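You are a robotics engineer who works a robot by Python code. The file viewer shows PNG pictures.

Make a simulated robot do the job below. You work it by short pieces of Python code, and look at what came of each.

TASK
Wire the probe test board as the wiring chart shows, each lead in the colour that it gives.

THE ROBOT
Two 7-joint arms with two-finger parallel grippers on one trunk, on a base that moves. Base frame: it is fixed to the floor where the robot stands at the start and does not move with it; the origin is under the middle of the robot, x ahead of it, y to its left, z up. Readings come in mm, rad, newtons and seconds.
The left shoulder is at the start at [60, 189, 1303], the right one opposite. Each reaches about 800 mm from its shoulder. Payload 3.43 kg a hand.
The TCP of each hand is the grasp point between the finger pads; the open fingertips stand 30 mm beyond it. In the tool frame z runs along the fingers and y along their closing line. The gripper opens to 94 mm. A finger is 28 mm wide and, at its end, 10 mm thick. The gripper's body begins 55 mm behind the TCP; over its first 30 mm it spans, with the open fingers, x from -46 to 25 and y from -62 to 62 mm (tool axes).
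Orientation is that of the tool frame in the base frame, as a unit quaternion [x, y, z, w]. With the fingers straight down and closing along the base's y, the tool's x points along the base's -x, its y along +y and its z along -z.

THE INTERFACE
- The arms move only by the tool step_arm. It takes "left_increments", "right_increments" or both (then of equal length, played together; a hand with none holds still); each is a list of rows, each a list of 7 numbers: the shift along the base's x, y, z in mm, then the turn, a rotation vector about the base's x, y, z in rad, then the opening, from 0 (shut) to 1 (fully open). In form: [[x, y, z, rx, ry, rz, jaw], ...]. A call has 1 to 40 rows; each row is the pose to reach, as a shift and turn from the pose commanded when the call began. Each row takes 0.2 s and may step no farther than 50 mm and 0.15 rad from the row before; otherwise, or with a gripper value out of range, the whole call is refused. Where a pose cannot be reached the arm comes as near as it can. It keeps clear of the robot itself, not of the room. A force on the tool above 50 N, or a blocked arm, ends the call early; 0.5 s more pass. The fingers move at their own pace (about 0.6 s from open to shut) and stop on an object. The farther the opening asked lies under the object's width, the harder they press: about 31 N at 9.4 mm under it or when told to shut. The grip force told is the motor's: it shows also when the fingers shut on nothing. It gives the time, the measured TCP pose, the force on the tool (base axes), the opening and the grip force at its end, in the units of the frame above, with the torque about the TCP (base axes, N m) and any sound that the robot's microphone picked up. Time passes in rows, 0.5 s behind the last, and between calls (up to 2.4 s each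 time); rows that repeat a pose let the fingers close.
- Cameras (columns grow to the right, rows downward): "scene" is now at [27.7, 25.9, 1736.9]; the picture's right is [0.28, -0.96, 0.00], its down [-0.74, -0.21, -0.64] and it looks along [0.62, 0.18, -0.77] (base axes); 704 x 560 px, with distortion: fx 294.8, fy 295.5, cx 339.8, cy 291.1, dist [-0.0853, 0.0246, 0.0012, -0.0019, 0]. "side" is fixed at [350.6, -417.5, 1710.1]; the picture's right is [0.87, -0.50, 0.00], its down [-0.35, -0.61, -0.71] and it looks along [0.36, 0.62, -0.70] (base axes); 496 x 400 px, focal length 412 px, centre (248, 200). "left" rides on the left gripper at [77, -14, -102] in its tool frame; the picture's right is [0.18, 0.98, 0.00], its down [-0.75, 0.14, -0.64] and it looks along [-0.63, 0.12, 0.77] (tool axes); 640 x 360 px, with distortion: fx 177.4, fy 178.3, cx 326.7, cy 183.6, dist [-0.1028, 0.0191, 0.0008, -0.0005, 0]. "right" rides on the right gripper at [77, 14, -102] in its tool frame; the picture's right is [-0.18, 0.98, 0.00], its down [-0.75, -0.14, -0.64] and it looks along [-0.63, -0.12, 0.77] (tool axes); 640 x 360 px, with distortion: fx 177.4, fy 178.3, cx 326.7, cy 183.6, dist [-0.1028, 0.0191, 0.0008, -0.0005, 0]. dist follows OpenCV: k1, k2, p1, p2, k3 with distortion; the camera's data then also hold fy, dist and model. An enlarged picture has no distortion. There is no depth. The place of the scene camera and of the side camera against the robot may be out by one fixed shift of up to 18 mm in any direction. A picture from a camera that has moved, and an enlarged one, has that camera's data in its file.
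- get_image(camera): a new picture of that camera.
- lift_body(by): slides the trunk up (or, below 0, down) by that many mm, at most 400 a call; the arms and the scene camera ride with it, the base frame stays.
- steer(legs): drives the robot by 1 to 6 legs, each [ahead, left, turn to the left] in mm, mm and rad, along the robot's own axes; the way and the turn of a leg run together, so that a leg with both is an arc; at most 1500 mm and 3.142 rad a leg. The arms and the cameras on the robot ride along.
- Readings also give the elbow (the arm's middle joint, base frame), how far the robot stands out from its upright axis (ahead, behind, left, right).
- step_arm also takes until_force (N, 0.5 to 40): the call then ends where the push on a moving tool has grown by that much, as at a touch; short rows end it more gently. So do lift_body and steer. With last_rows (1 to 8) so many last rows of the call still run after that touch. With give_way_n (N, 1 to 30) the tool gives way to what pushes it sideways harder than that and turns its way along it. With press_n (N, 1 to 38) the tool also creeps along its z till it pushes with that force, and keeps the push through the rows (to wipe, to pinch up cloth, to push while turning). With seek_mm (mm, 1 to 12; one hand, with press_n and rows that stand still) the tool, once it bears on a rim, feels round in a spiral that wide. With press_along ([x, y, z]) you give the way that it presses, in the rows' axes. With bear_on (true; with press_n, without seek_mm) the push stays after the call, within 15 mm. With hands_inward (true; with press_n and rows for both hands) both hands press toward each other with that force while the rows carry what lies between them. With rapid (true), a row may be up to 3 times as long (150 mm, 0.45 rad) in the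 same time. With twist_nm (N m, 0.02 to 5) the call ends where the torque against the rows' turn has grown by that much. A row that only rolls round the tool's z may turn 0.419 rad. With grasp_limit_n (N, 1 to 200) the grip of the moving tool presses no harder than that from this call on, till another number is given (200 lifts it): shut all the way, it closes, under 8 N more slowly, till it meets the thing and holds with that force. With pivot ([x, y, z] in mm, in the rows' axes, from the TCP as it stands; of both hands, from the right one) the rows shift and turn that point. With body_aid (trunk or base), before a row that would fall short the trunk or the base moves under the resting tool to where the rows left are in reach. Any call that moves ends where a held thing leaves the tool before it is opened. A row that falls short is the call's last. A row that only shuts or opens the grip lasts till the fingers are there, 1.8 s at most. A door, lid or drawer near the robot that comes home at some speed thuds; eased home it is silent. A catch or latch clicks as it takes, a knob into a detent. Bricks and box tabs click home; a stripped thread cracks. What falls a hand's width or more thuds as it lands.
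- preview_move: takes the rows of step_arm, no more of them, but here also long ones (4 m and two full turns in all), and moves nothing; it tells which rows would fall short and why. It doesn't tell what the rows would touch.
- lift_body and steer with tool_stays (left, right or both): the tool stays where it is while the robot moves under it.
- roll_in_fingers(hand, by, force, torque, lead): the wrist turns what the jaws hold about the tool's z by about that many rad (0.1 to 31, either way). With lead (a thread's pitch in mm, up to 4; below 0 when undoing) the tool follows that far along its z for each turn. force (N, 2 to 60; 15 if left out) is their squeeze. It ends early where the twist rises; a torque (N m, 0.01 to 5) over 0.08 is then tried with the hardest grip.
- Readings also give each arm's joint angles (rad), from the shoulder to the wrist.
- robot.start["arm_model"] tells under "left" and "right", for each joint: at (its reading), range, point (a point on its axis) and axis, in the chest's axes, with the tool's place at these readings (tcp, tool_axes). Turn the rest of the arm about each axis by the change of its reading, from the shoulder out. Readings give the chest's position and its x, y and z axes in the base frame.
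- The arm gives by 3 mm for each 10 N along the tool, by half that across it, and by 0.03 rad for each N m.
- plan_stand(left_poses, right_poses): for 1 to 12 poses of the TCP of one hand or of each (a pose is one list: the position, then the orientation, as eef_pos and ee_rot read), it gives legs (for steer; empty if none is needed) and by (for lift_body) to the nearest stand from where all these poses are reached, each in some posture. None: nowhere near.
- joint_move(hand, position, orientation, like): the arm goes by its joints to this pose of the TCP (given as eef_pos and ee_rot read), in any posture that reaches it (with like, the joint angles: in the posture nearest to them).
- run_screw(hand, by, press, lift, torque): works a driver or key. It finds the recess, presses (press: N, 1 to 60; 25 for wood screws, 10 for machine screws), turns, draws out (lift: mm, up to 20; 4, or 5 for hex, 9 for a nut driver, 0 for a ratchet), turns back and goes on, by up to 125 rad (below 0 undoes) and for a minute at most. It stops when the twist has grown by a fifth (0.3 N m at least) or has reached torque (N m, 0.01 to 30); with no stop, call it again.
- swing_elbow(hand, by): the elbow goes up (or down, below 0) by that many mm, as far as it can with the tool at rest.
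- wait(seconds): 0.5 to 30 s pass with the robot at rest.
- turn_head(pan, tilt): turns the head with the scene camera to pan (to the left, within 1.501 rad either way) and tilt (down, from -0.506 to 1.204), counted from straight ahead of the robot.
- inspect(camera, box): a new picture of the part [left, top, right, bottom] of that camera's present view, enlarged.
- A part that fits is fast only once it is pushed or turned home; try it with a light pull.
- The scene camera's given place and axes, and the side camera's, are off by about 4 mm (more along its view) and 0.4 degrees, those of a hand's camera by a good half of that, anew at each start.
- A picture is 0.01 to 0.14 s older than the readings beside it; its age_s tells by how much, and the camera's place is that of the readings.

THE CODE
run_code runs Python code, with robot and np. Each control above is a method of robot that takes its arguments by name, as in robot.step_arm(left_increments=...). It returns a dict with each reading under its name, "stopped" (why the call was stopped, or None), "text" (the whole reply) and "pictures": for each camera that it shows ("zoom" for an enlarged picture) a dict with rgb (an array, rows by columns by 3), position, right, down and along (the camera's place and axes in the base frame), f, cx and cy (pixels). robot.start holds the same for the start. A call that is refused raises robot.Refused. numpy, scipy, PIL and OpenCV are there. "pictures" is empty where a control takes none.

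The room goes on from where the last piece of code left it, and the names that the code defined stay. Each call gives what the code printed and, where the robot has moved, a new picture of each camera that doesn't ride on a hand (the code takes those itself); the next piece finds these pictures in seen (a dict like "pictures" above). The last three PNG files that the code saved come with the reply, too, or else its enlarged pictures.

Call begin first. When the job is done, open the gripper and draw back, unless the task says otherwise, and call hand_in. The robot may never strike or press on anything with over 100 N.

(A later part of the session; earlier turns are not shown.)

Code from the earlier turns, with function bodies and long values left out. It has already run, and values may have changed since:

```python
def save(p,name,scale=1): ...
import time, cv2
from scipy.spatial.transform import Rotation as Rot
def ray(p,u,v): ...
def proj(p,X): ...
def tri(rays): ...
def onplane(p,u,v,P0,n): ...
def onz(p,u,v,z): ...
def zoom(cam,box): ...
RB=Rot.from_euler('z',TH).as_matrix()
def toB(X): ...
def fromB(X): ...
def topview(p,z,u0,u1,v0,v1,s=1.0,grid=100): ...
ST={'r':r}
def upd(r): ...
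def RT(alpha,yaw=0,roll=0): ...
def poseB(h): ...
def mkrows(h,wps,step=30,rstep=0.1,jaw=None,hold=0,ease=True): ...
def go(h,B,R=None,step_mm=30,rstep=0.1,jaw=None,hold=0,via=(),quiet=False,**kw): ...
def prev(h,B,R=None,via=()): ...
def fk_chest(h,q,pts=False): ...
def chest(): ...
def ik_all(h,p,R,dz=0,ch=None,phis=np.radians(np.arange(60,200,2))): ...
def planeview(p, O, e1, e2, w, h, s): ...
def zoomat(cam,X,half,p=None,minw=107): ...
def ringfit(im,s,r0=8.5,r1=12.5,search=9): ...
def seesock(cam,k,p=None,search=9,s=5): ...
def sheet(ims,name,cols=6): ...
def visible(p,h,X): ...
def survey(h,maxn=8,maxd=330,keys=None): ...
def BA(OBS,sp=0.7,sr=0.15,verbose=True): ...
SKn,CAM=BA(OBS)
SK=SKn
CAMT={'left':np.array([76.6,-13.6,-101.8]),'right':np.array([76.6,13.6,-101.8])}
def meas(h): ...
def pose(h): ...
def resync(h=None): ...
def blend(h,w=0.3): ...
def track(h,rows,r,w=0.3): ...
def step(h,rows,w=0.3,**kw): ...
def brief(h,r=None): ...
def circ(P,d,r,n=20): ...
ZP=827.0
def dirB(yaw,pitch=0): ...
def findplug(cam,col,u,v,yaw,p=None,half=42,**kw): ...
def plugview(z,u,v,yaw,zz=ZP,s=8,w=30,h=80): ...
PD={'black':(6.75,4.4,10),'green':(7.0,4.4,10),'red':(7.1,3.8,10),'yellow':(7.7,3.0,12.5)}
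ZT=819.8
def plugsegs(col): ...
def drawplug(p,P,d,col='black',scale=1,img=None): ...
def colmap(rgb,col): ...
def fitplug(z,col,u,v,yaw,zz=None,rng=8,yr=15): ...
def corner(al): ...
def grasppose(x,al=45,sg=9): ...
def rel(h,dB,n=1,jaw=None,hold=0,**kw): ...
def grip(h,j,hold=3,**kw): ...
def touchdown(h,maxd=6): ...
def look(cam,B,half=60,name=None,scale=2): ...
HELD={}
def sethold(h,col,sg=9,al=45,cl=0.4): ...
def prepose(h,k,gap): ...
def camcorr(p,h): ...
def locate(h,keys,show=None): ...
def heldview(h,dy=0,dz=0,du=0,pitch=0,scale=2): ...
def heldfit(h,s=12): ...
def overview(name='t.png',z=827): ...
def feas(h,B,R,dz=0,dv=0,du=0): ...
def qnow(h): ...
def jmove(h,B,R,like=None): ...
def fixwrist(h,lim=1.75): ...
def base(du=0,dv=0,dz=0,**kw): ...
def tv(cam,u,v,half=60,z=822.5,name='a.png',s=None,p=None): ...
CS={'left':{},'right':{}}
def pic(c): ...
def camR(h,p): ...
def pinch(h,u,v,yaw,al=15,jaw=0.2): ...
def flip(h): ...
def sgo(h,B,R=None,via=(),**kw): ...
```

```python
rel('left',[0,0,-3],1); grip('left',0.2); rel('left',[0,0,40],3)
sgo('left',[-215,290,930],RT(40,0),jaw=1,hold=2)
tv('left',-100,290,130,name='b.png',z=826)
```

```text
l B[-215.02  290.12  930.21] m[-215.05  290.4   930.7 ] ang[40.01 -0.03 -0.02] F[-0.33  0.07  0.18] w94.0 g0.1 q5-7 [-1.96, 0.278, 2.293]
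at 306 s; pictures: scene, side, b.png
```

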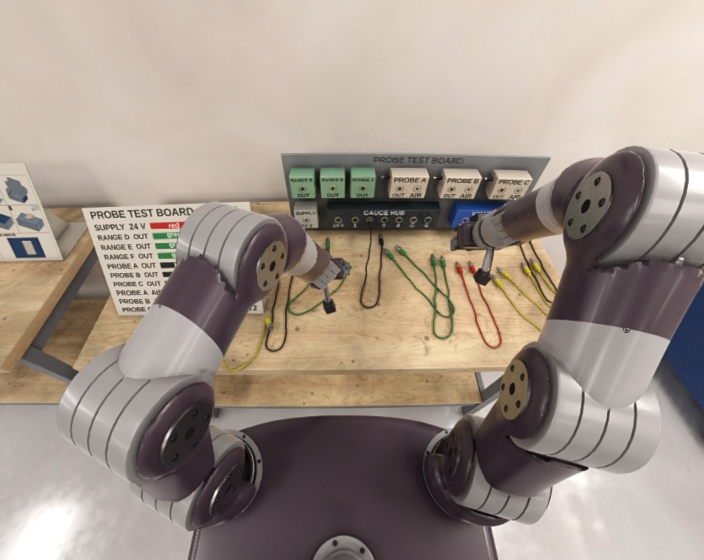

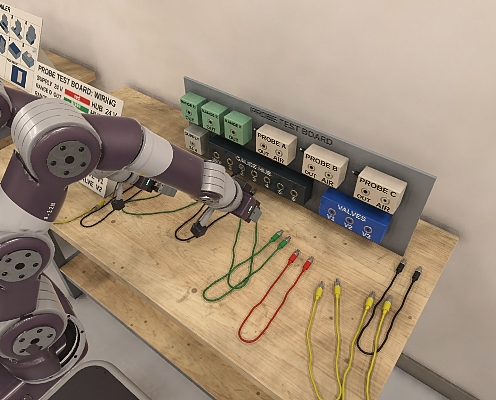

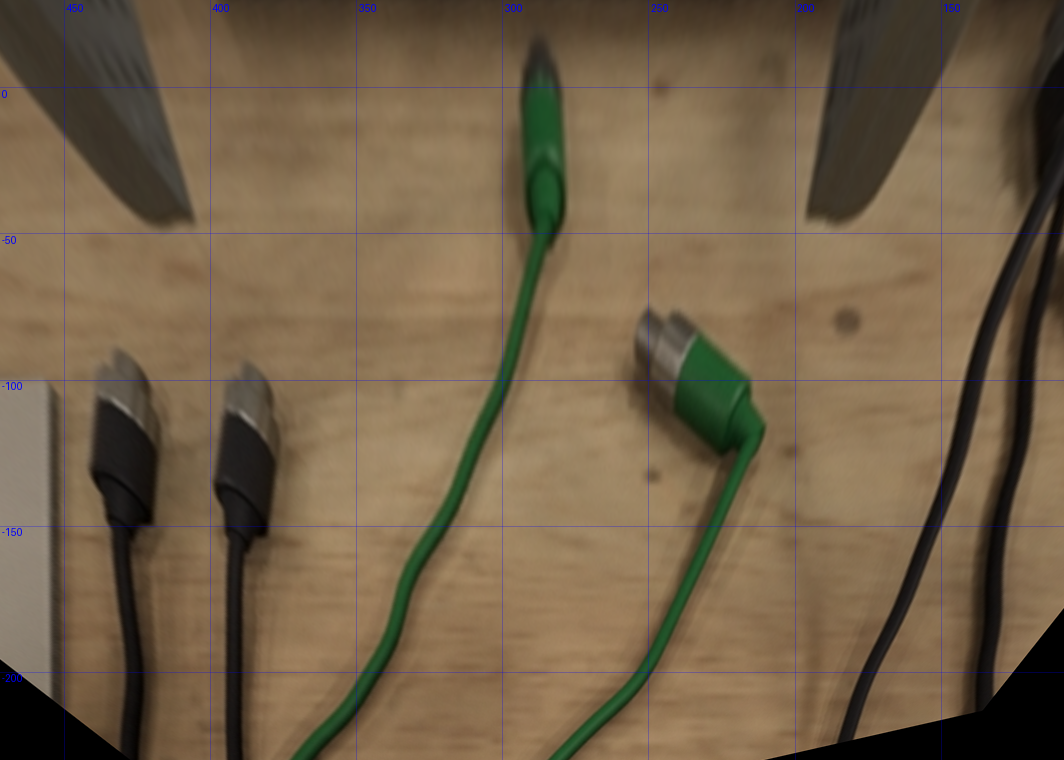

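```python
def findplug(cam,col,u,v,yaw,p=None,half=42,**kw):
    z=zoomat(cam,fromB([u,v,ZP]),half,p,minw=107 if cam in('left','right') else 118 if cam=='scene' else 83)
    if cam in('left','right'): z=camcorr(z,cam)
    x,q,im=fitplug(z,col,u,v,yaw,**kw); print('  find',cam,col,x,round(q,2))
    if cam in('left','right'): im=im[::-1,::-1]
    return x,q,im
def hover(h,col,x,al=45,via=(),jaw=0.3,rng=8,yr=15):
    x=np.array(x,float); d=np.array([np.cos(np.radians(x[2])),np.sin(np.radians(x[2])),0])
    sgo(h,grasppose(x,al)+5*d+[0,0,60],RT(al,x[2]),via=via,jaw=jaw,hold=2)
    return findplug(h,col,*x,rng=rng,yr=yr)
def heldfit(h,s=12):
    H=HELD[h]; p=pic(h); R=camR(h,p); L=R@(RB.T@RT(H['al'])).T; col=H['col']; r=PD[col][0]
    tp=np.array(p['position'])-R@CAMT[h]
    rear=tp+L@(H['tip']-np.array([34+PD[col][2],0,0]))
    z=camcorr(zoomat(h,rear,18,p),h)
    im=planeview(z,rear,-L[:,1],-L[:,2],30,30,s); im=(255*(im/255.)**0.6).astype(np.uint8)
    sc,dx,dy=ringfit(im,s,r-1.6,r+0.6,3)
    c=(im.shape[0]-1)/2; v=im.copy()
    for t in np.linspace(0,2*np.pi,40): cv2.circle(v,(int(round(c+(dx+r*np.cos(t))*s)),int(round(c+(dy+r*np.sin(t))*s))),1,(0,255,255),-1)
    for t in np.linspace(0,2*np.pi,60):
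        for sp in (22,):
            X=rear+L@np.array([sp,-dx+r*np.cos(t),-dy+r*np.sin(t)]); o=z['position']; d=X-o; Y=o+d*((rear-o)@L[:,0])/(d@L[:,0])
            if np.sin(t)>0.2: cv2.circle(v,(int(round(c-(Y-rear)@L[:,1]*s)),int(round(c-(Y-rear)@L[:,2]*s))),1,(255,0,255),-1)
    print('  heldfit dv %.2f dz %.2f sc %.0f'%(-dx,-dy,sc))
    return np.array([0,-dx,-dy]),v
def take(h,col,x,al=45,lift=40,jaw=None):
    B=grasppose(x,al)
    sgo(h,B+[0,0,3],RT(al,x[2]),via=[(B+[0,0,25],RT(al,x[2]))],step_mm=14,jaw=jaw,hold=1,quiet=True,until_force=4)
    if ST['r']['stopped']: brief(h); raise Exception('touched something on the way down')
    r=touchdown(h,7); dz=toB(pose(h)[0])[2]-B[2]; print('  touch',bool(r['stopped']),round(dz,1))
    if dz>2.6: raise Exception('touch too high')
    rel(h,[0,0,0.4]); grip(h,0); sethold(h,col,al=al)
    rel(h,[0,0,lift],max(2,int(lift/12)),hold=1); brief(h)
    off,v=heldfit(h); HELD[h]['off']=off; return v
sgo('left',[-300,385,1080],RT(35,0),jaw=0.3)
a=hover('right','green',[-108,228,50],via=[([-180,120,1000],RT(45,40))])
sheet([a[2]],'s.png')
```

```text
l B[-300.24  385.36 1079.85] m[-300.78  386.18 1079.5 ] ang[34.96 -0.06 -0.  ] F[ 0.48 -0.41 -0.4 ] w28.5 g0.0 q5-7 [-0.656, 0.183, 0.805]
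r B[-114.31  221.68  911.33] m[-115.83  222.69  912.3 ] ang[44.96 50.    0.1 ] F[ 0.24  0.5  -0.48] w28.5 g0.1 q5-7 [1.311, 0.538, -1.871]
  find right green [-110.17  230.48   47.55] 0.93
at 312 s; pictures: scene, side, s.png
```

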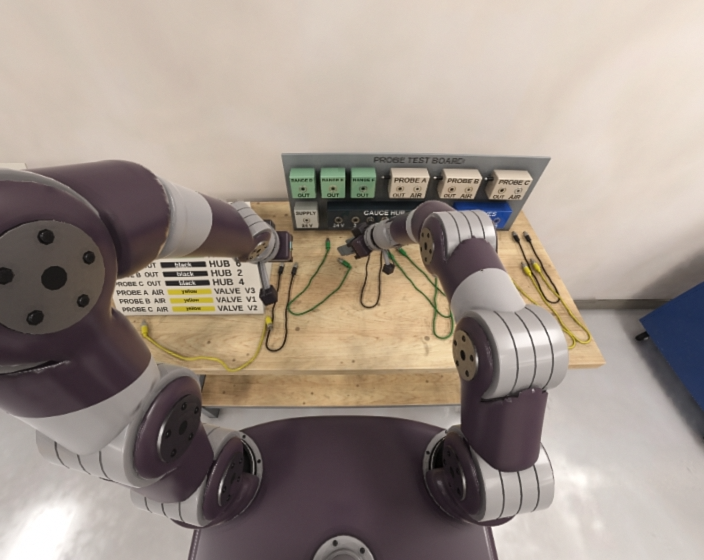

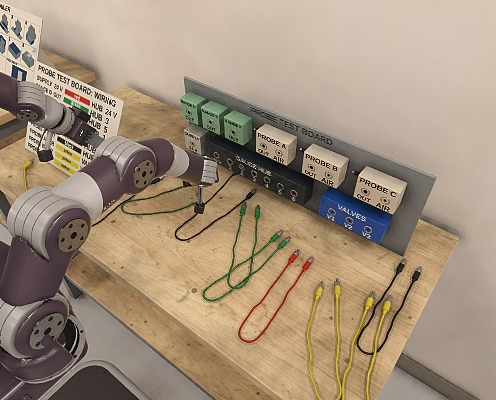

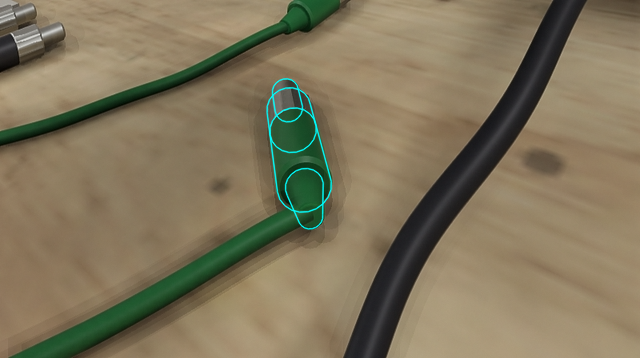

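```python
v1=take('right','green',a[0])
sgo('right',[-170,110,990],RT(45,0),via=[([-140,190,960],RT(45,30))],step_mm=15)
b=hover('left','green',[-27,286,3],via=[([-200,320,1020],RT(45,0))],rng=14,yr=25)
sheet([v1,b[2]],'s.png')
```

```text
touch True 0.5
r B[-119.74  219.7   892.21] m[-120.58  218.82  892.5 ] ang[44.89 47.79 -0.02] F[ 0.44 -0.51 -0.2 ] w13.5 g31.0 q5-7 [1.429, 0.489, -1.969]
  heldfit dv -1.83 dz -2.17 sc 86
r B[-170.53  110.11  989.52] m[-171.77  110.35  988.4 ] ang[45.02  0.01 -0.  ] F[ 0.25  0.33 -0.1 ] w13.5 g31.1 q5-7 [1.878, -0.099, -1.785]
l B[-35.26 285.14 910.91] m[-33.99 284.22 910.9 ] ang[44.99  3.04  0.12] F[ 1.21 -0.33 -0.11] w28.5 g0.0 q5-7 [-1.201, 0.279, 1.449]
  find left green [-25.77 289.07   2.62] 0.93
at 326 s; pictures: scene, side, s.png
```

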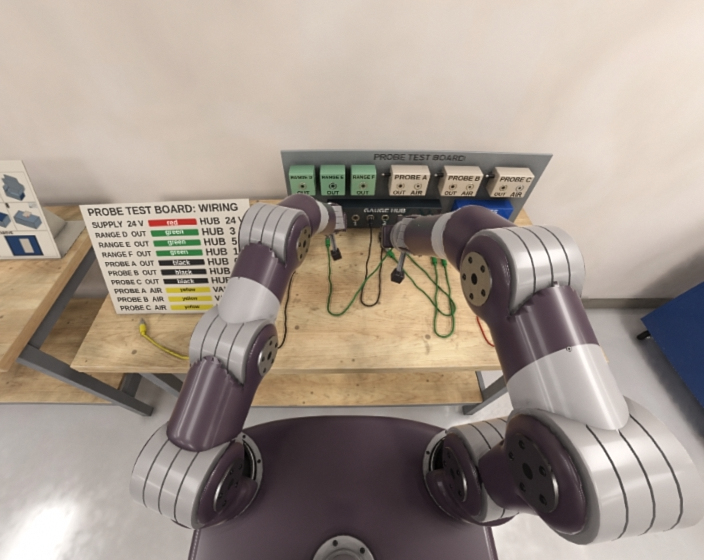

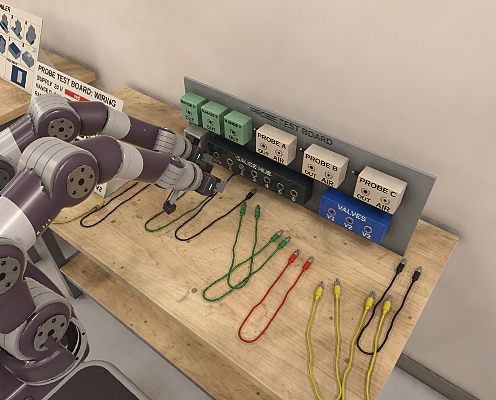

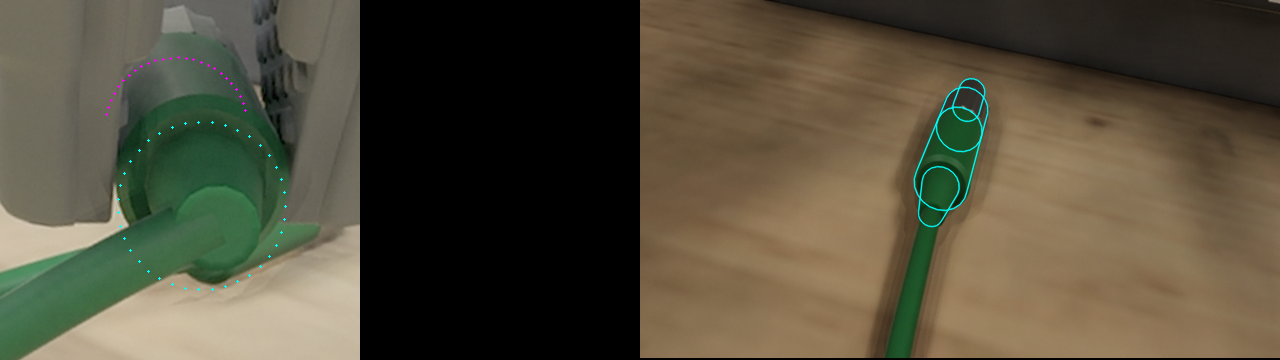

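```python
def circfit(im,s,r,search=3.5,prior=(0,0)):
    g=cv2.GaussianBlur(im.astype(np.float32),(0,0),1.5)
    gx=cv2.Sobel(g,cv2.CV_32F,1,0); gy=cv2.Sobel(g,cv2.CV_32F,0,1); c=(im.shape[0]-1)/2
    th=np.radians(np.arange(-215,36,5)); cs,sn=np.cos(th),np.sin(th); rs=(r+np.array([-.1,0,.1]))*s
    def score(x,y):
        mx=(c+x*s+rs[:,None]*cs).astype(np.float32); my=(c+y*s+rs[:,None]*sn).astype(np.float32)
        X=cv2.remap(gx,mx,my,cv2.INTER_LINEAR);Y=cv2.remap(gy,mx,my,cv2.INTER_LINEAR)
        a=np.linalg.norm(X*cs[None,:,None]+Y*sn[None,:,None],axis=2); t=np.linalg.norm(-X*sn[None,:,None]+Y*cs[None,:,None],axis=2)
        return float(np.minimum(np.sqrt(np.maximum(a-1.5*t,0)),6).mean())
    best=max((score(x,y),x,y) for x in prior[0]+np.arange(-1.5,1.51,.15) for y in prior[1]+np.arange(-search,search+.01,.15))
    return max((score(x,y),x,y) for x in best[1]+.05*np.arange(-3,4) for y in best[2]+.05*np.arange(-3,4))
HP={'left':(0.85,-2.0),'right':(1.9,0.0)}
def heldfit(h,s=12):
    H=HELD[h]; p=pic(h); R=camR(h,p); L=R@(RB.T@RT(H['al'])).T; col=H['col']; r=PD[col][0]
    tp=np.array(p['position'])-R@CAMT[h]
    rear=tp+L@(H['tip']-np.array([34+PD[col][2],0,0]))
    z=zoomat(h,rear,18,p); c_=CAM[0 if h=='left' else 1]; Rc=R@Rot.from_rotvec(np.radians(c_[3:])).as_matrix()@R.T
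    z=dict(z); z['position']=z['position']+R@c_[:3]
    for k in ('right','down','along'): z[k]=Rc@z[k]
    im=planeview(z,rear,-L[:,1],-L[:,2],30,30,s); im=(255*(im/255.)**0.6).astype(np.uint8)
    sc,dx,dy=circfit(im,s,r,2.5,HP[h])
    c=(im.shape[0]-1)/2; v=im.copy()
    for t in np.linspace(0,2*np.pi,40): cv2.circle(v,(int(round(c+(dx+r*np.cos(t))*s)),int(round(c+(dy+r*np.sin(t))*s))),1,(0,255,255),-1)
    for t in np.linspace(0,2*np.pi,60):
        X=rear+L@np.array([22,-dx+r*np.cos(t),-dy+r*np.sin(t)]); o=z['position']; d=X-o; Y=o+d*((rear-o)@L[:,0])/(d@L[:,0])
        if np.sin(t)>0.2: cv2.circle(v,(int(round(c-(Y-rear)@L[:,1]*s)),int(round(c-(Y-rear)@L[:,2]*s))),1,(255,0,255),-1)
    print('  heldfit dv %.2f dz %.2f sc %.1f'%(-dx,-dy,sc))
    HELD[h]['off']=np.array([0,-dx,-dy]); return HELD[h]['off'],v
v1=take('left','green',b[0],lift=12)
sgo('left',[-110,280,930],RT(45,0),via=[([-70,288,870],RT(45,0))],step_mm=15,hold=1)
sheet([v1,heldfit('left')[1],heldfit('right')[1]],'s.png')
```

```text
touch True 1.8
l B[-39.37 288.12 864.72] m[-40.67 287.96 864.3 ] ang[45.03  2.73  0.2 ] F[ 0.02 -0.22 -0.3 ] w13.2 g30.6 q5-7 [-1.559, 0.251, 1.81]
  heldfit dv -0.95 dz 0.10 sc 3.7
l B[-109.8   279.86  929.91] m[-109.34  279.55  929.7 ] ang[44.97 -0.05 -0.04] F[-0.44 -0.79  0.6 ] w13.2 g30.7 q5-7 [-2.005, 0.269, 2.274]
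  heldfit dv -0.45 dz 1.45 sc 3.9
  heldfit dv -1.50 dz 0.25 sc 4.1
at 335 s; pictures: scene, side, s.png
```

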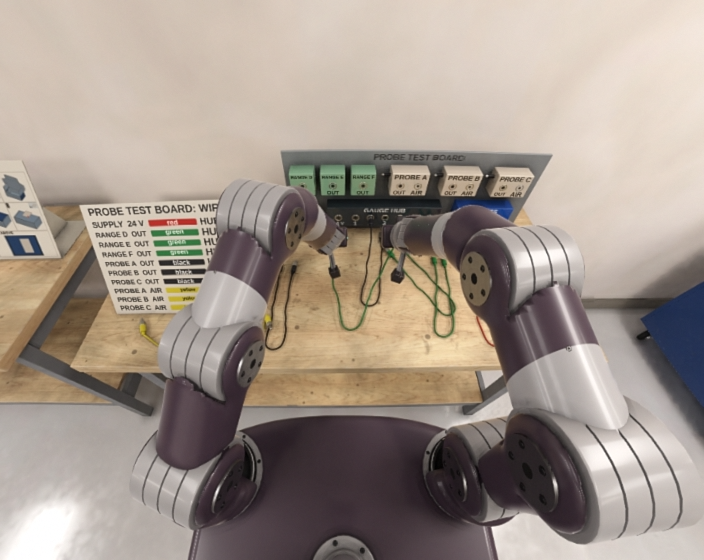

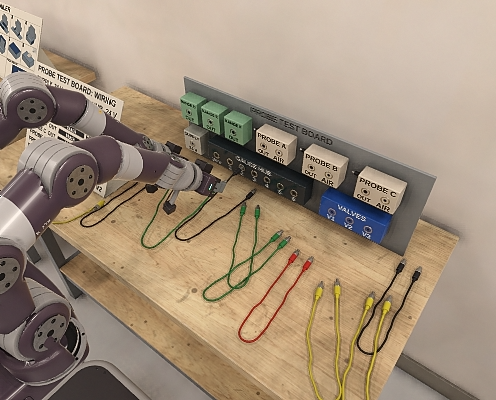

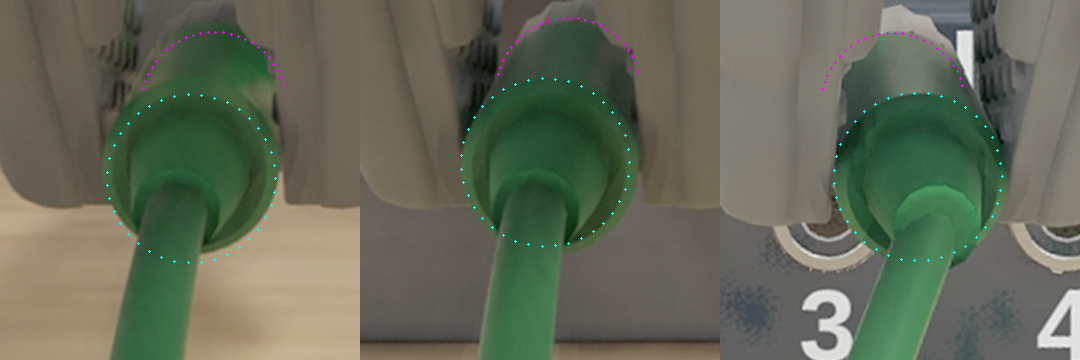

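```python
def circfit(im,s,r,search=3.5,prior=(0,0)):
    g=cv2.GaussianBlur(im.astype(np.float32),(0,0),1.5)
    gx=cv2.Sobel(g,cv2.CV_32F,1,0); gy=cv2.Sobel(g,cv2.CV_32F,0,1); c=(im.shape[0]-1)/2
    th=np.radians(np.r_[np.arange(-245,66,5)]); cs,sn=np.cos(th),np.sin(th)
    def score(x,y,r):
        rs=(r+np.array([-.08,.08]))*s
        mx=(c+x*s+rs[:,None]*cs).astype(np.float32); my=(c+y*s+rs[:,None]*sn).astype(np.float32)
        X=cv2.remap(gx,mx,my,cv2.INTER_LINEAR);Y=cv2.remap(gy,mx,my,cv2.INTER_LINEAR)
        a=np.linalg.norm(X*cs[None,:,None]+Y*sn[None,:,None],axis=2); t=np.linalg.norm(-X*sn[None,:,None]+Y*cs[None,:,None],axis=2)
        return float(np.minimum(np.sqrt(np.maximum(a-1.5*t,0)),6).mean())
    best=max((score(x,y,q),x,y,q) for x in prior[0]+np.arange(-.6,.61,.15) for y in prior[1]+np.arange(-search,search+.01,.15) for q in r+np.array([0,.15,.3,.45]))
    return best[:3]
HP={'left':(0.9,-1.5),'right':(1.7,-0.2)}
def locate(h,keys):
    p=pic(h); rays=[]; ims=[]; R=camR(h,p); c=CAM[0 if h=='left' else 1]; Rc=R@Rot.from_rotvec(np.radians(c[3:])).as_matrix()@R.T
    for k in keys:
        o=seesock(h,k,p,search=5)
        if o is None: continue
        d=o['Y']-o['o']; d=Rc@d/np.linalg.norm(d); rays.append((fromB(SK[k]),d,k)); ims.append(o['im'])
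    prior=.5*(pose(h)[0]+R@CAMT[h]+p['position'])+R@c[:3]
    while True:
        A_=np.eye(3)*0.03; b=A_@prior
        for X,d,k in rays: M=np.eye(3)-np.outer(d,d); A_=A_+M; b=b+M@X
        o=np.linalg.solve(A_,b); res=[round(float(np.linalg.norm(np.cross(X-o,d))),2) for X,d,k in rays]
        if len(rays)>2 and max(res)>0.6: print('  drop',rays.pop(int(np.argmax(res)))[2],max(res))
        else: break
    tp=o-R@(CAMT[h]+c[:3])
    print('  locate',toB(tp),'est',toB(pose(h)[0]),dict(zip([r_[2] for r_ in rays],res)))
    return tp,R,ims,res
LOG=[]
def align(h,k,keys,off,roll=0,via=(),gap=9,move=True):
    H=HELD[h]; Rt=RT(H['al'],0,roll); Lb=Rot.from_euler('x',roll,degrees=True).as_matrix(); tipo=H['tip']+np.asarray(off,float)
    B=SK[k]-Lb@tipo-[gap,0,0]
    if move: sgo(h,B,Rt,via=list(via)+[(B-[35,0,-10],Rt)],step_mm=18,hold=3)
    for it in range(3):
        tp,R,ims,res=locate(h,keys); L=R@(RB.T@RT(H['al'])).T
        e=SK[k]-toB(tp+L@tipo)-[gap,0,0]; ang=np.degrees(Rot.from_matrix(Rt@R.T).as_rotvec())@RB
        print('  err',e,'ang',ang)
        if len(res)<1 or max(res)>0.7 or np.abs(e).max()>7: raise Exception('bad fix')
        if np.abs(e[1:]).max()<0.35: break
        rel(h,[0,e[1],e[2]],1,hold=3)
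    H['gap']=gap+e[0]; H['k']=k; H['keys']=keys; H['tipo']=tipo; return ims
def Fu(h): return np.array(ST['r'].get(h+'_mean force',ST['r'][h+'_ft_force']))@RB
def heard(): return [l for l in ST['r']['text'].split('\n') if l.startswith('heard')]
def push(h):
    H=HELD[h]; nl=PD[H['col']][2]; snap=False
    rel(h,[H['gap']-1,0,0],4,hold=3,w=0.0); F0=Fu(h); s=-1
    for d in (2.5,2.0):
        rel(h,[d,0,0],3,hold=3,w=0.0); s+=d; F=Fu(h)-F0; print('  in',s,F,heard())
        if -F[0]>(4.5 if s<2 else 6.0):
            rel(h,[-(s+H['gap']),0,0],4,hold=2); print('  RIM'); return False
    for i in range(8):
        d=2.5; rel(h,[d,0,0],3,hold=3,w=0.0); s+=d; F=Fu(h)-F0; hd=heard(); print('  in',s,F,hd); snap|=any('snap' in x or 'click' in x for x in hd)
        if (snap and -F[0]>11) or -F[0]>20: break
    H['snap']=snap
    back=-F[0]/2.3; rel(h,[-back,0,0],4,hold=3,w=0.0); F=Fu(h)-F0; print('  relaxed',F)
    rel(h,[-2,0,0],2,hold=3,w=0.0); F=Fu(h)-F0; print('  pull',F,heard())
    rel(h,[max(0,min(2.5,F[0]/2.3)),0,0],2,hold=2,w=0.0); resync(h)
    tp,R,ims,res=locate(h,H['keys']); L=R@(RB.T@RT(H['al'])).T
    rec=L.T@(fromB(SK[H['k']])-tp)-(H['tip']-[nl,0,0]); print('  seated offset',rec,'heldfit',H.get('off'),'snap',snap); LOG.append((h,H['k'],H['col'],rec,H.get('off')))
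    return snap
def release(h,roll=0,jaw=0.27):
    grip(h,jaw); Lb=Rot.from_euler('x',roll,degrees=True).as_matrix()
    rel(h,Lb@np.array([-14,0,26]),3); rel(h,Lb@np.array([-60,0,45]),5,hold=1); brief(h); HELD.pop(h,None)
sheet([heldfit('left')[1],heldfit('right')[1]],'h.png')
sgo('right',[-170,20,1000],RT(45,0),step_mm=15)
ims=align('left','H1',['S','H24','H3','H4'],[1,-0.9,0.8]); sheet(ims,'s.png')
```

```text
heldfit dv -0.90 dz 1.15 sc 4.6
  heldfit dv -1.85 dz 0.00 sc 4.9
r B[-170.24   19.7   999.79] m[-170.81   19.01  999.3 ] ang[45.02  0.01 -0.  ] F[-0.39 -0.16  0.6 ] w13.5 g30.6 q5-7 [1.765, 0.082, -1.843]
l B[-50.88 200.15 927.73] m[-51.07 200.03 926.7 ] ang[44.91  0.   -0.01] F[ 0.34 -0.2  -0.04] w13.2 g31.3 q5-7 [-1.005, 0.374, 1.306]
  locate [-51.16 198.18 926.14] est [-50.88 200.15 927.73] {'S': 0.17, 'H24': 0.1, 'H3': 0.1, 'H4': 0.13}
  err [0.41 1.99 2.12] ang [-0.04 -0.11 -0.01]
  locate [-51.4  201.   928.19] est [-50.96 202.24 929.26] {'S': 0.17, 'H24': 0.11, 'H3': 0.05, 'H4': 0.16}
  err [ 0.69 -0.76  0.15] ang [ 0.01 -0.21  0.05]
  locate [-51.04 199.75 929.02] est [-50.96 201.58 929.77] {'S': 0.08, 'H24': 0.07, 'H3': 0.04, 'H4': 0.08}
  err [ 0.32  0.41 -0.71] ang [ 0.01 -0.19 -0.06]
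at 341 s; pictures: scene, side, h.png, s.png
```

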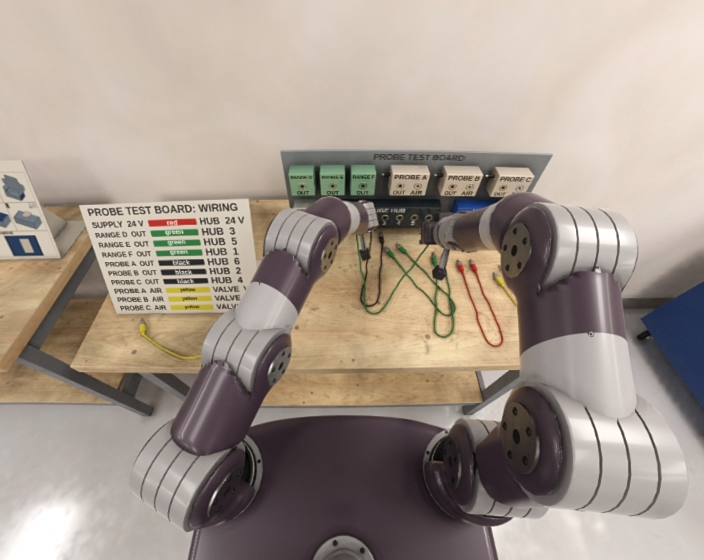

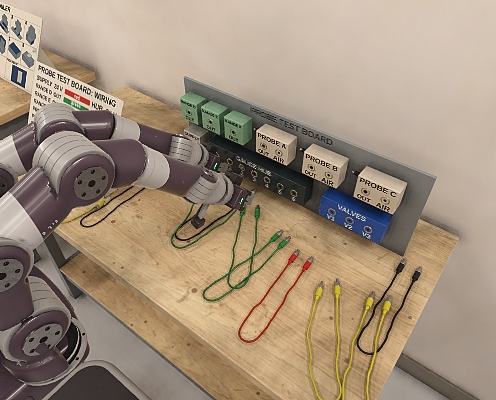

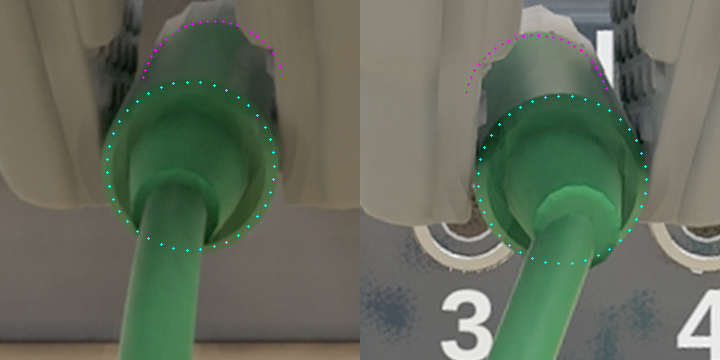

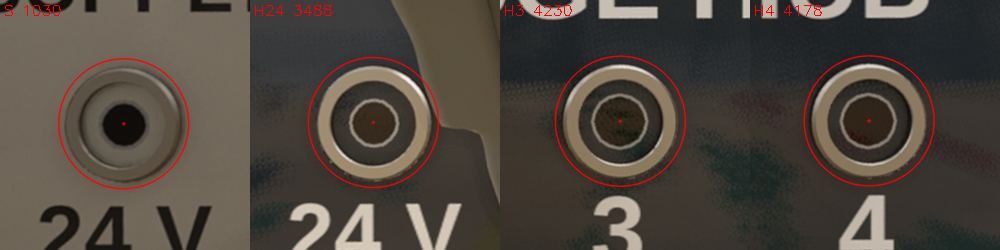

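```python
ok=push('left'); print(ok)
look('left',SK['H1']-[20,0,0],35,'a.png')
```

```text
in 1.5 [ 0.03 -0.08  0.16] []
  in 3.5 [-0.24 -0.45  0.31] []
  in 6.0 [-3.28 -0.19  0.  ] []
  in 8.5 [-3.9  -0.56  0.68] []
  in 11.0 [-8.23 -0.92  0.58] []
  in 13.5 [-11.9   -1.99   1.32] []
  in 16.0 [-8.62 -1.48  1.04] ['heard: snap']
  ! left off by [-5.24  0.35  0.69] [-0.04  0.45 -0.04]
  in 18.5 [-13.96  -1.55   0.94] []
  ! left off by [ 5.94 -0.05 -0.3 ] [ 0.09 -0.43  0.21]
  relaxed [-1.43 -0.26  0.31]
  pull [3.82 0.02 0.25] []
  locate [-29.22 200.19 927.98] est [-28.46 202.34 928.9 ] {'S': 0.15, 'H24': 0.13, 'H3': 0.08, 'H4': 0.04}
  seated offset [-1.56 -0.83  1.02] heldfit [ 0.   -0.9   1.15] snap True
True
at 357 s; pictures: scene, side, a.png
```

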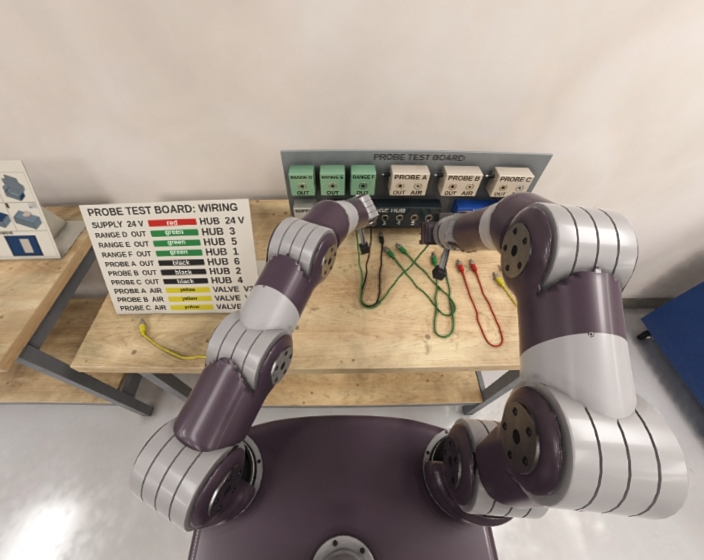

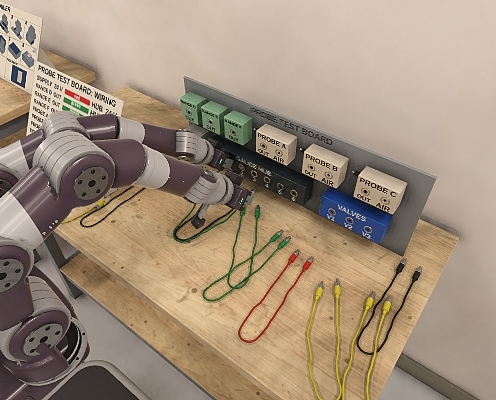

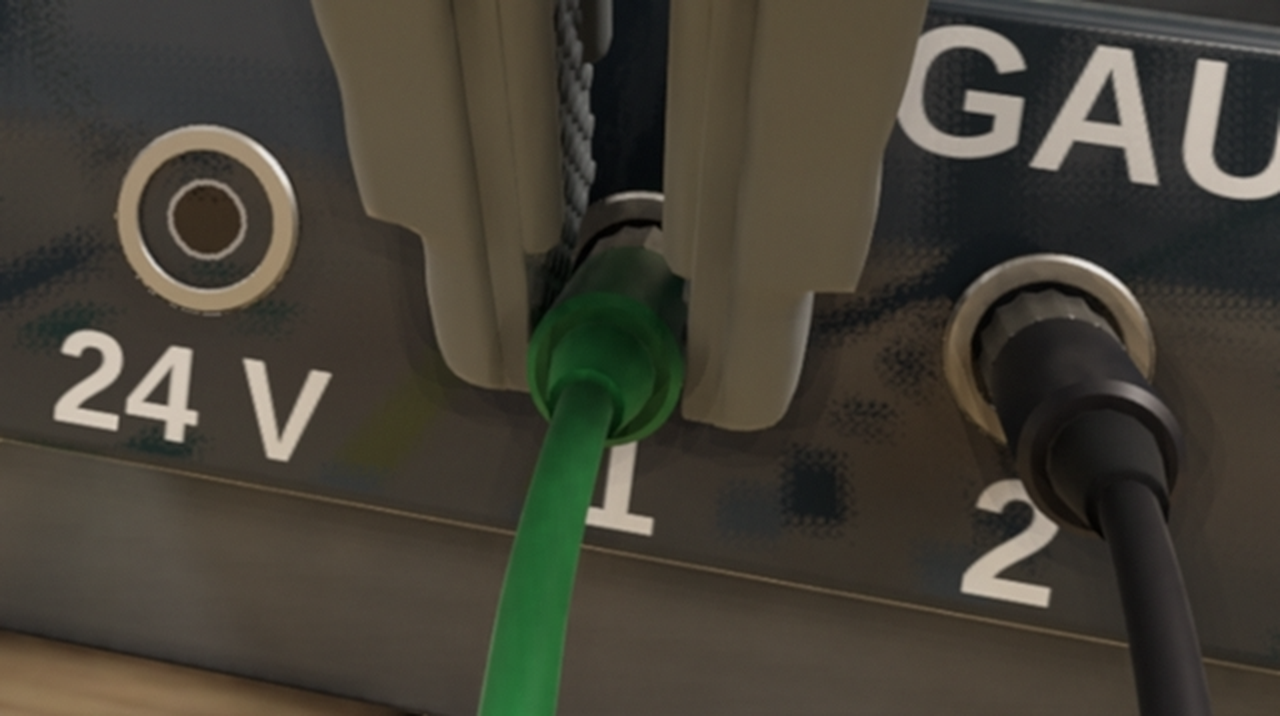

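```python
release('left'); sgo('left',[-230,370,1100],RT(35,0),jaw=1)
ims=align('right','F',['D','E','Ao','Aa'],[0,-1.8,-0.5],via=[([-150,150,1060],RT(45))]); sheet(ims,'s.png')
look('right',SK['F']-[20,0,0],35,'a.png'); look('left',SK['F']-[15,0,0],30,'b.png')
```

```text
l B[-103.36  202.17  999.94] m[-102.89  201.95  999.5 ] ang[45.   -0.04 -0.03] F[0.53 0.75 0.3 ] w25.6 g0.1 q5-7 [-1.108, 0.384, 1.442]
l B[-229.75  370.35 1099.82] m[-229.16  371.18 1099.4 ] ang[35.03 -0.06 -0.05] F[-0.52  0.32 -0.7 ] w93.9 g0.0 q5-7 [-0.321, 0.339, 0.459]
r B[ -50.17  184.51 1045.27] m[ -51.02  185.29 1045.9 ] ang[45.02  0.01 -0.  ] F[ 0.22  0.03 -0.16] w13.5 g30.9 q5-7 [2.552, -0.319, -2.398]
  locate [ -48.92  185.66 1045.62] est [ -50.17  184.51 1045.27] {'D': 0.48, 'E': 0.48, 'Ao': 0.27, 'Aa': 0.13}
  err [-0.96 -1.54 -0.73] ang [-0.01  0.13 -0.06]
  locate [ -48.77  183.81 1045.5 ] est [ -49.94  183.2  1045.16] {'D': 0.43, 'E': 0.52, 'Ao': 0.21, 'Aa': 0.07}
  err [-1.1   0.3  -0.62] ang [ 0.02  0.14 -0.08]
  locate [ -48.74  183.8  1045.5 ] est [ -49.77  183.57 1045.16] {'D': 0.4, 'E': 0.5, 'Ao': 0.21, 'Aa': 0.07}
  err [-1.14  0.31 -0.61] ang [ 0.02  0.14 -0.09]
at 371 s; pictures: scene, side, s.png, a.png, b.png
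```

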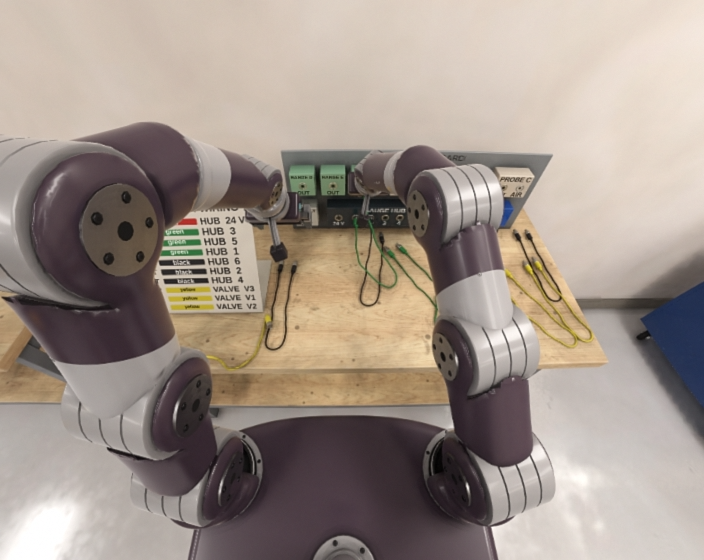

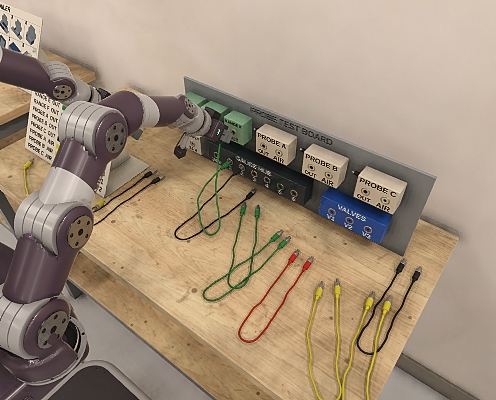

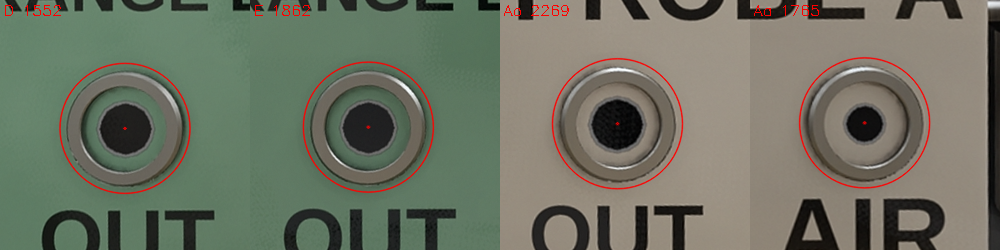

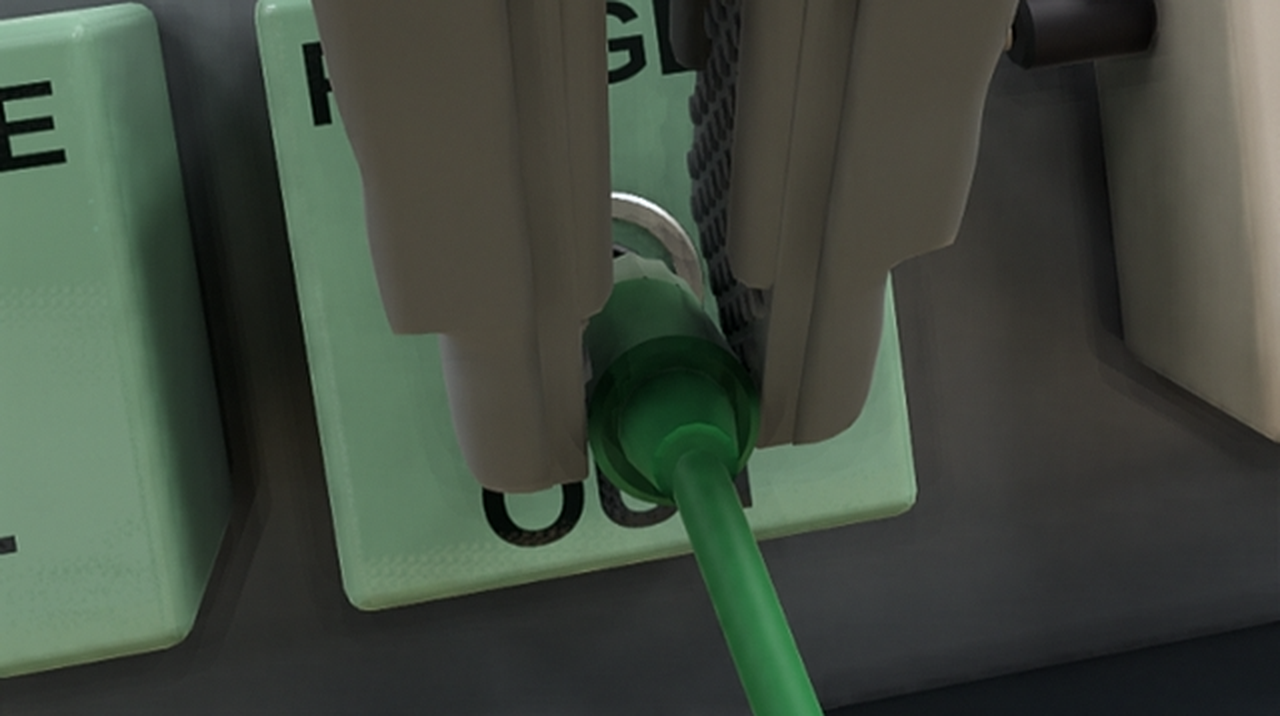

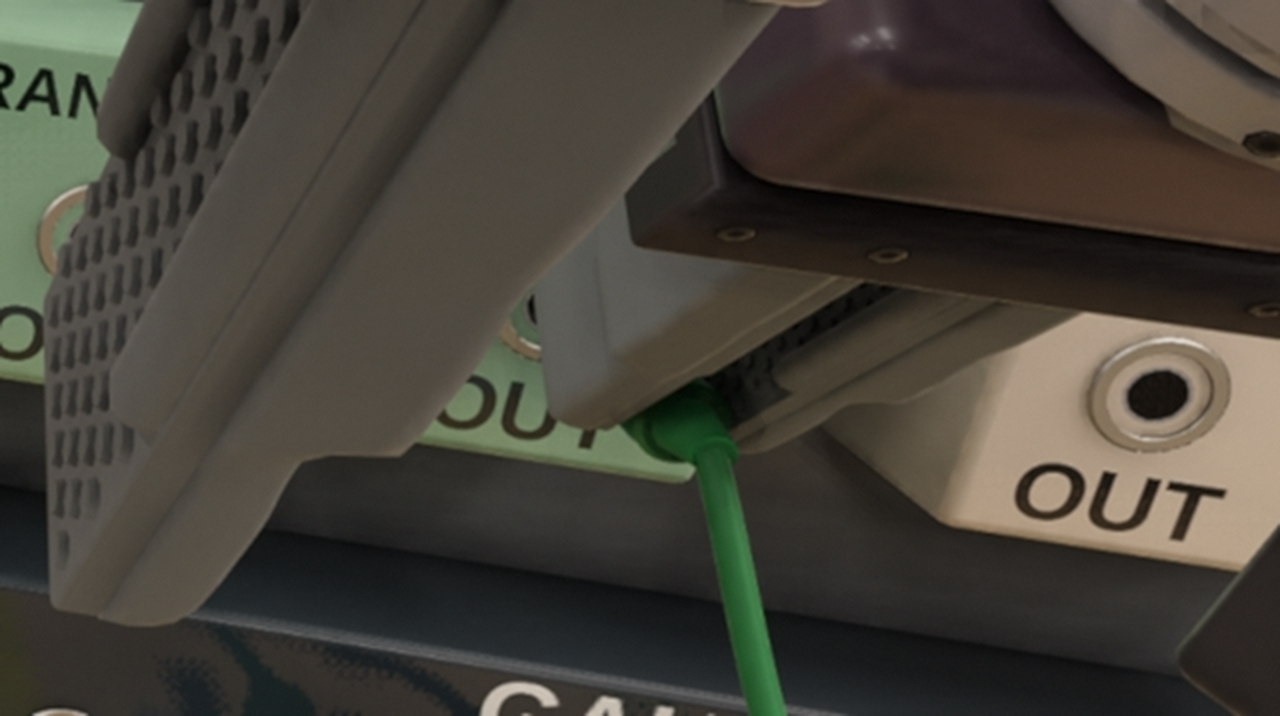

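```python
SK['D'][1]=352.9; SK['Ca'][1]=-274.5
ok=push('right'); print(ok)
if ok:
    release('right'); sgo('right',[-230,-30,1080],RT(35,0))
    look('side',[-60,180,920],170,'a.png'); overview()
```

```text
in 1.5 [-2.26  1.61  0.01] []
  in 3.5 [-2.23  1.48  0.54] []
  in 6.0 [-5.94  1.1   0.85] []
  in 8.5 [-10.12  -0.14   0.76] []
  in 11.0 [-7.63 -0.17  0.73] ['heard: snap']
  in 13.5 [-10.56   0.17   0.15] []
  ! right off by [-7.97  0.13 -0.15] [-0.08  0.89  0.03]
  in 16.0 [-16.71  -0.68   0.9 ] []
  ! right off by [ 7.65  0.92 -0.9 ] [ 0.12 -0.7   0.  ]
  relaxed [-1.88  0.03  0.49]
  pull [ 3.08 -0.61  0.37] []
  locate [ -31.89  184.09 1044.16] est [ -33.81  184.75 1043.2 ] {'D': 0.1, 'E': 0.06, 'Ao': 0.15, 'Aa': 0.18}
  seated offset [ 1.02 -1.89  0.26] heldfit [ 0.   -1.85  0.  ] snap True
True
r B[-107.93  184.4  1114.88] m[-108.61  185.05 1115.1 ] ang[45.16  0.29  0.07] F[-0.4  0.6 -0.1] w25.4 g0.0 q5-7 [2.576, -0.37, -2.41]
Traceback (most recent call last):
  File "code64", line 5, in <module>
    release('right'); sgo('right',[-230,-30,1080],RT(35,0))
                      ~~~^^^^^^^^^^^^^^^^^^^^^^^^^^^^^^^^^^
  File "code56", line 12, in sgo
    if 'every row is in reach' not in t: raise Exception(t)
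                                         ^^^^^^^^^^^^^^^^^^
Exception: right hand would fall short: row 2, 3 (row 2: joint 5 at its end (1 is at the shoulder); short by 65.0 mm and 0.052 rad; another posture of the arm reaches the last pose; with body_aid the robot looks for a place from which the rows are in reach)
at 388 s; pictures: scene, side, 603_zoom.png, 604_zoom.png, 605_zoom.png
```

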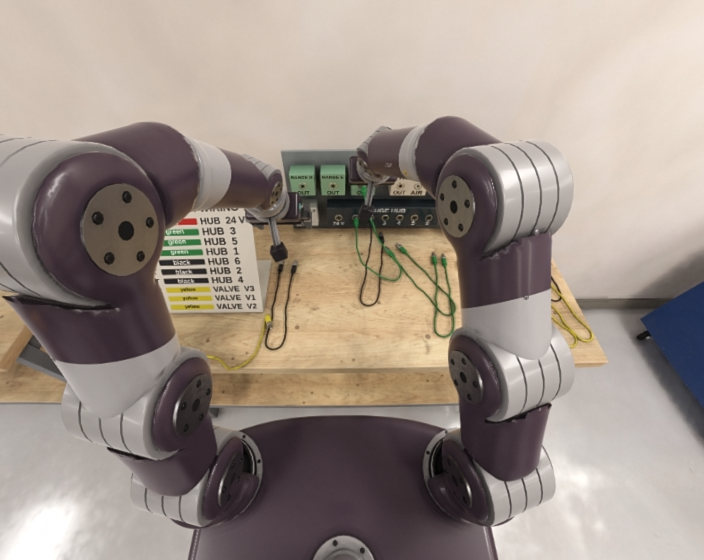

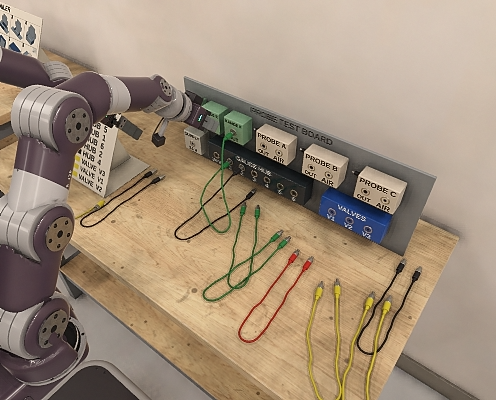

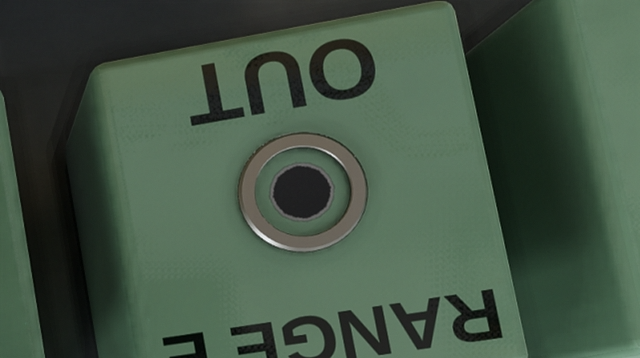

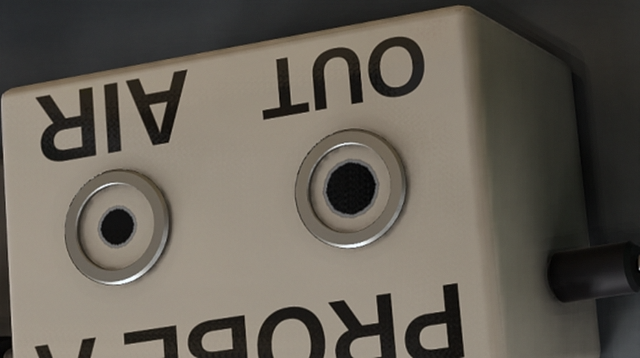

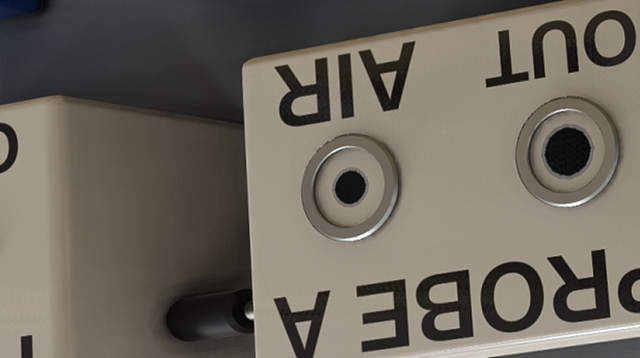

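```python
sgo('right',[-170,170,1130],RT(45,0)); flip('right'); sgo('right',[-230,-110,1080],RT(35,0))
look('side',[-60,180,920],170,'a.png'); overview()
```

```text
r B[-169.74  169.97 1130.15] m[-169.14  169.9  1130.5 ] ang[45.06 -0.05  0.02] F[ 0.64  0.49 -0.2 ] w25.4 g0.0 q5-7 [2.454, -0.328, -2.271]
r B[-169.56  170.43 1130.37] m[-169.12  171.51 1130.9 ] ang[45.07 -0.01  0.04] F[-0.28  0.12 -0.1 ] w25.4 g0.1 q5-7 [-0.696, 0.318, 0.88]
r B[-230.02 -110.53 1080.18] m[-230.07 -111.77 1080.6 ] ang[35.03 -0.02 -0.03] F[ 0.56  0.31 -0.6 ] w25.4 g0.1 q5-7 [0.672, 0.433, -1.021]
at 395 s; pictures: scene, side, a.png, t.png
```

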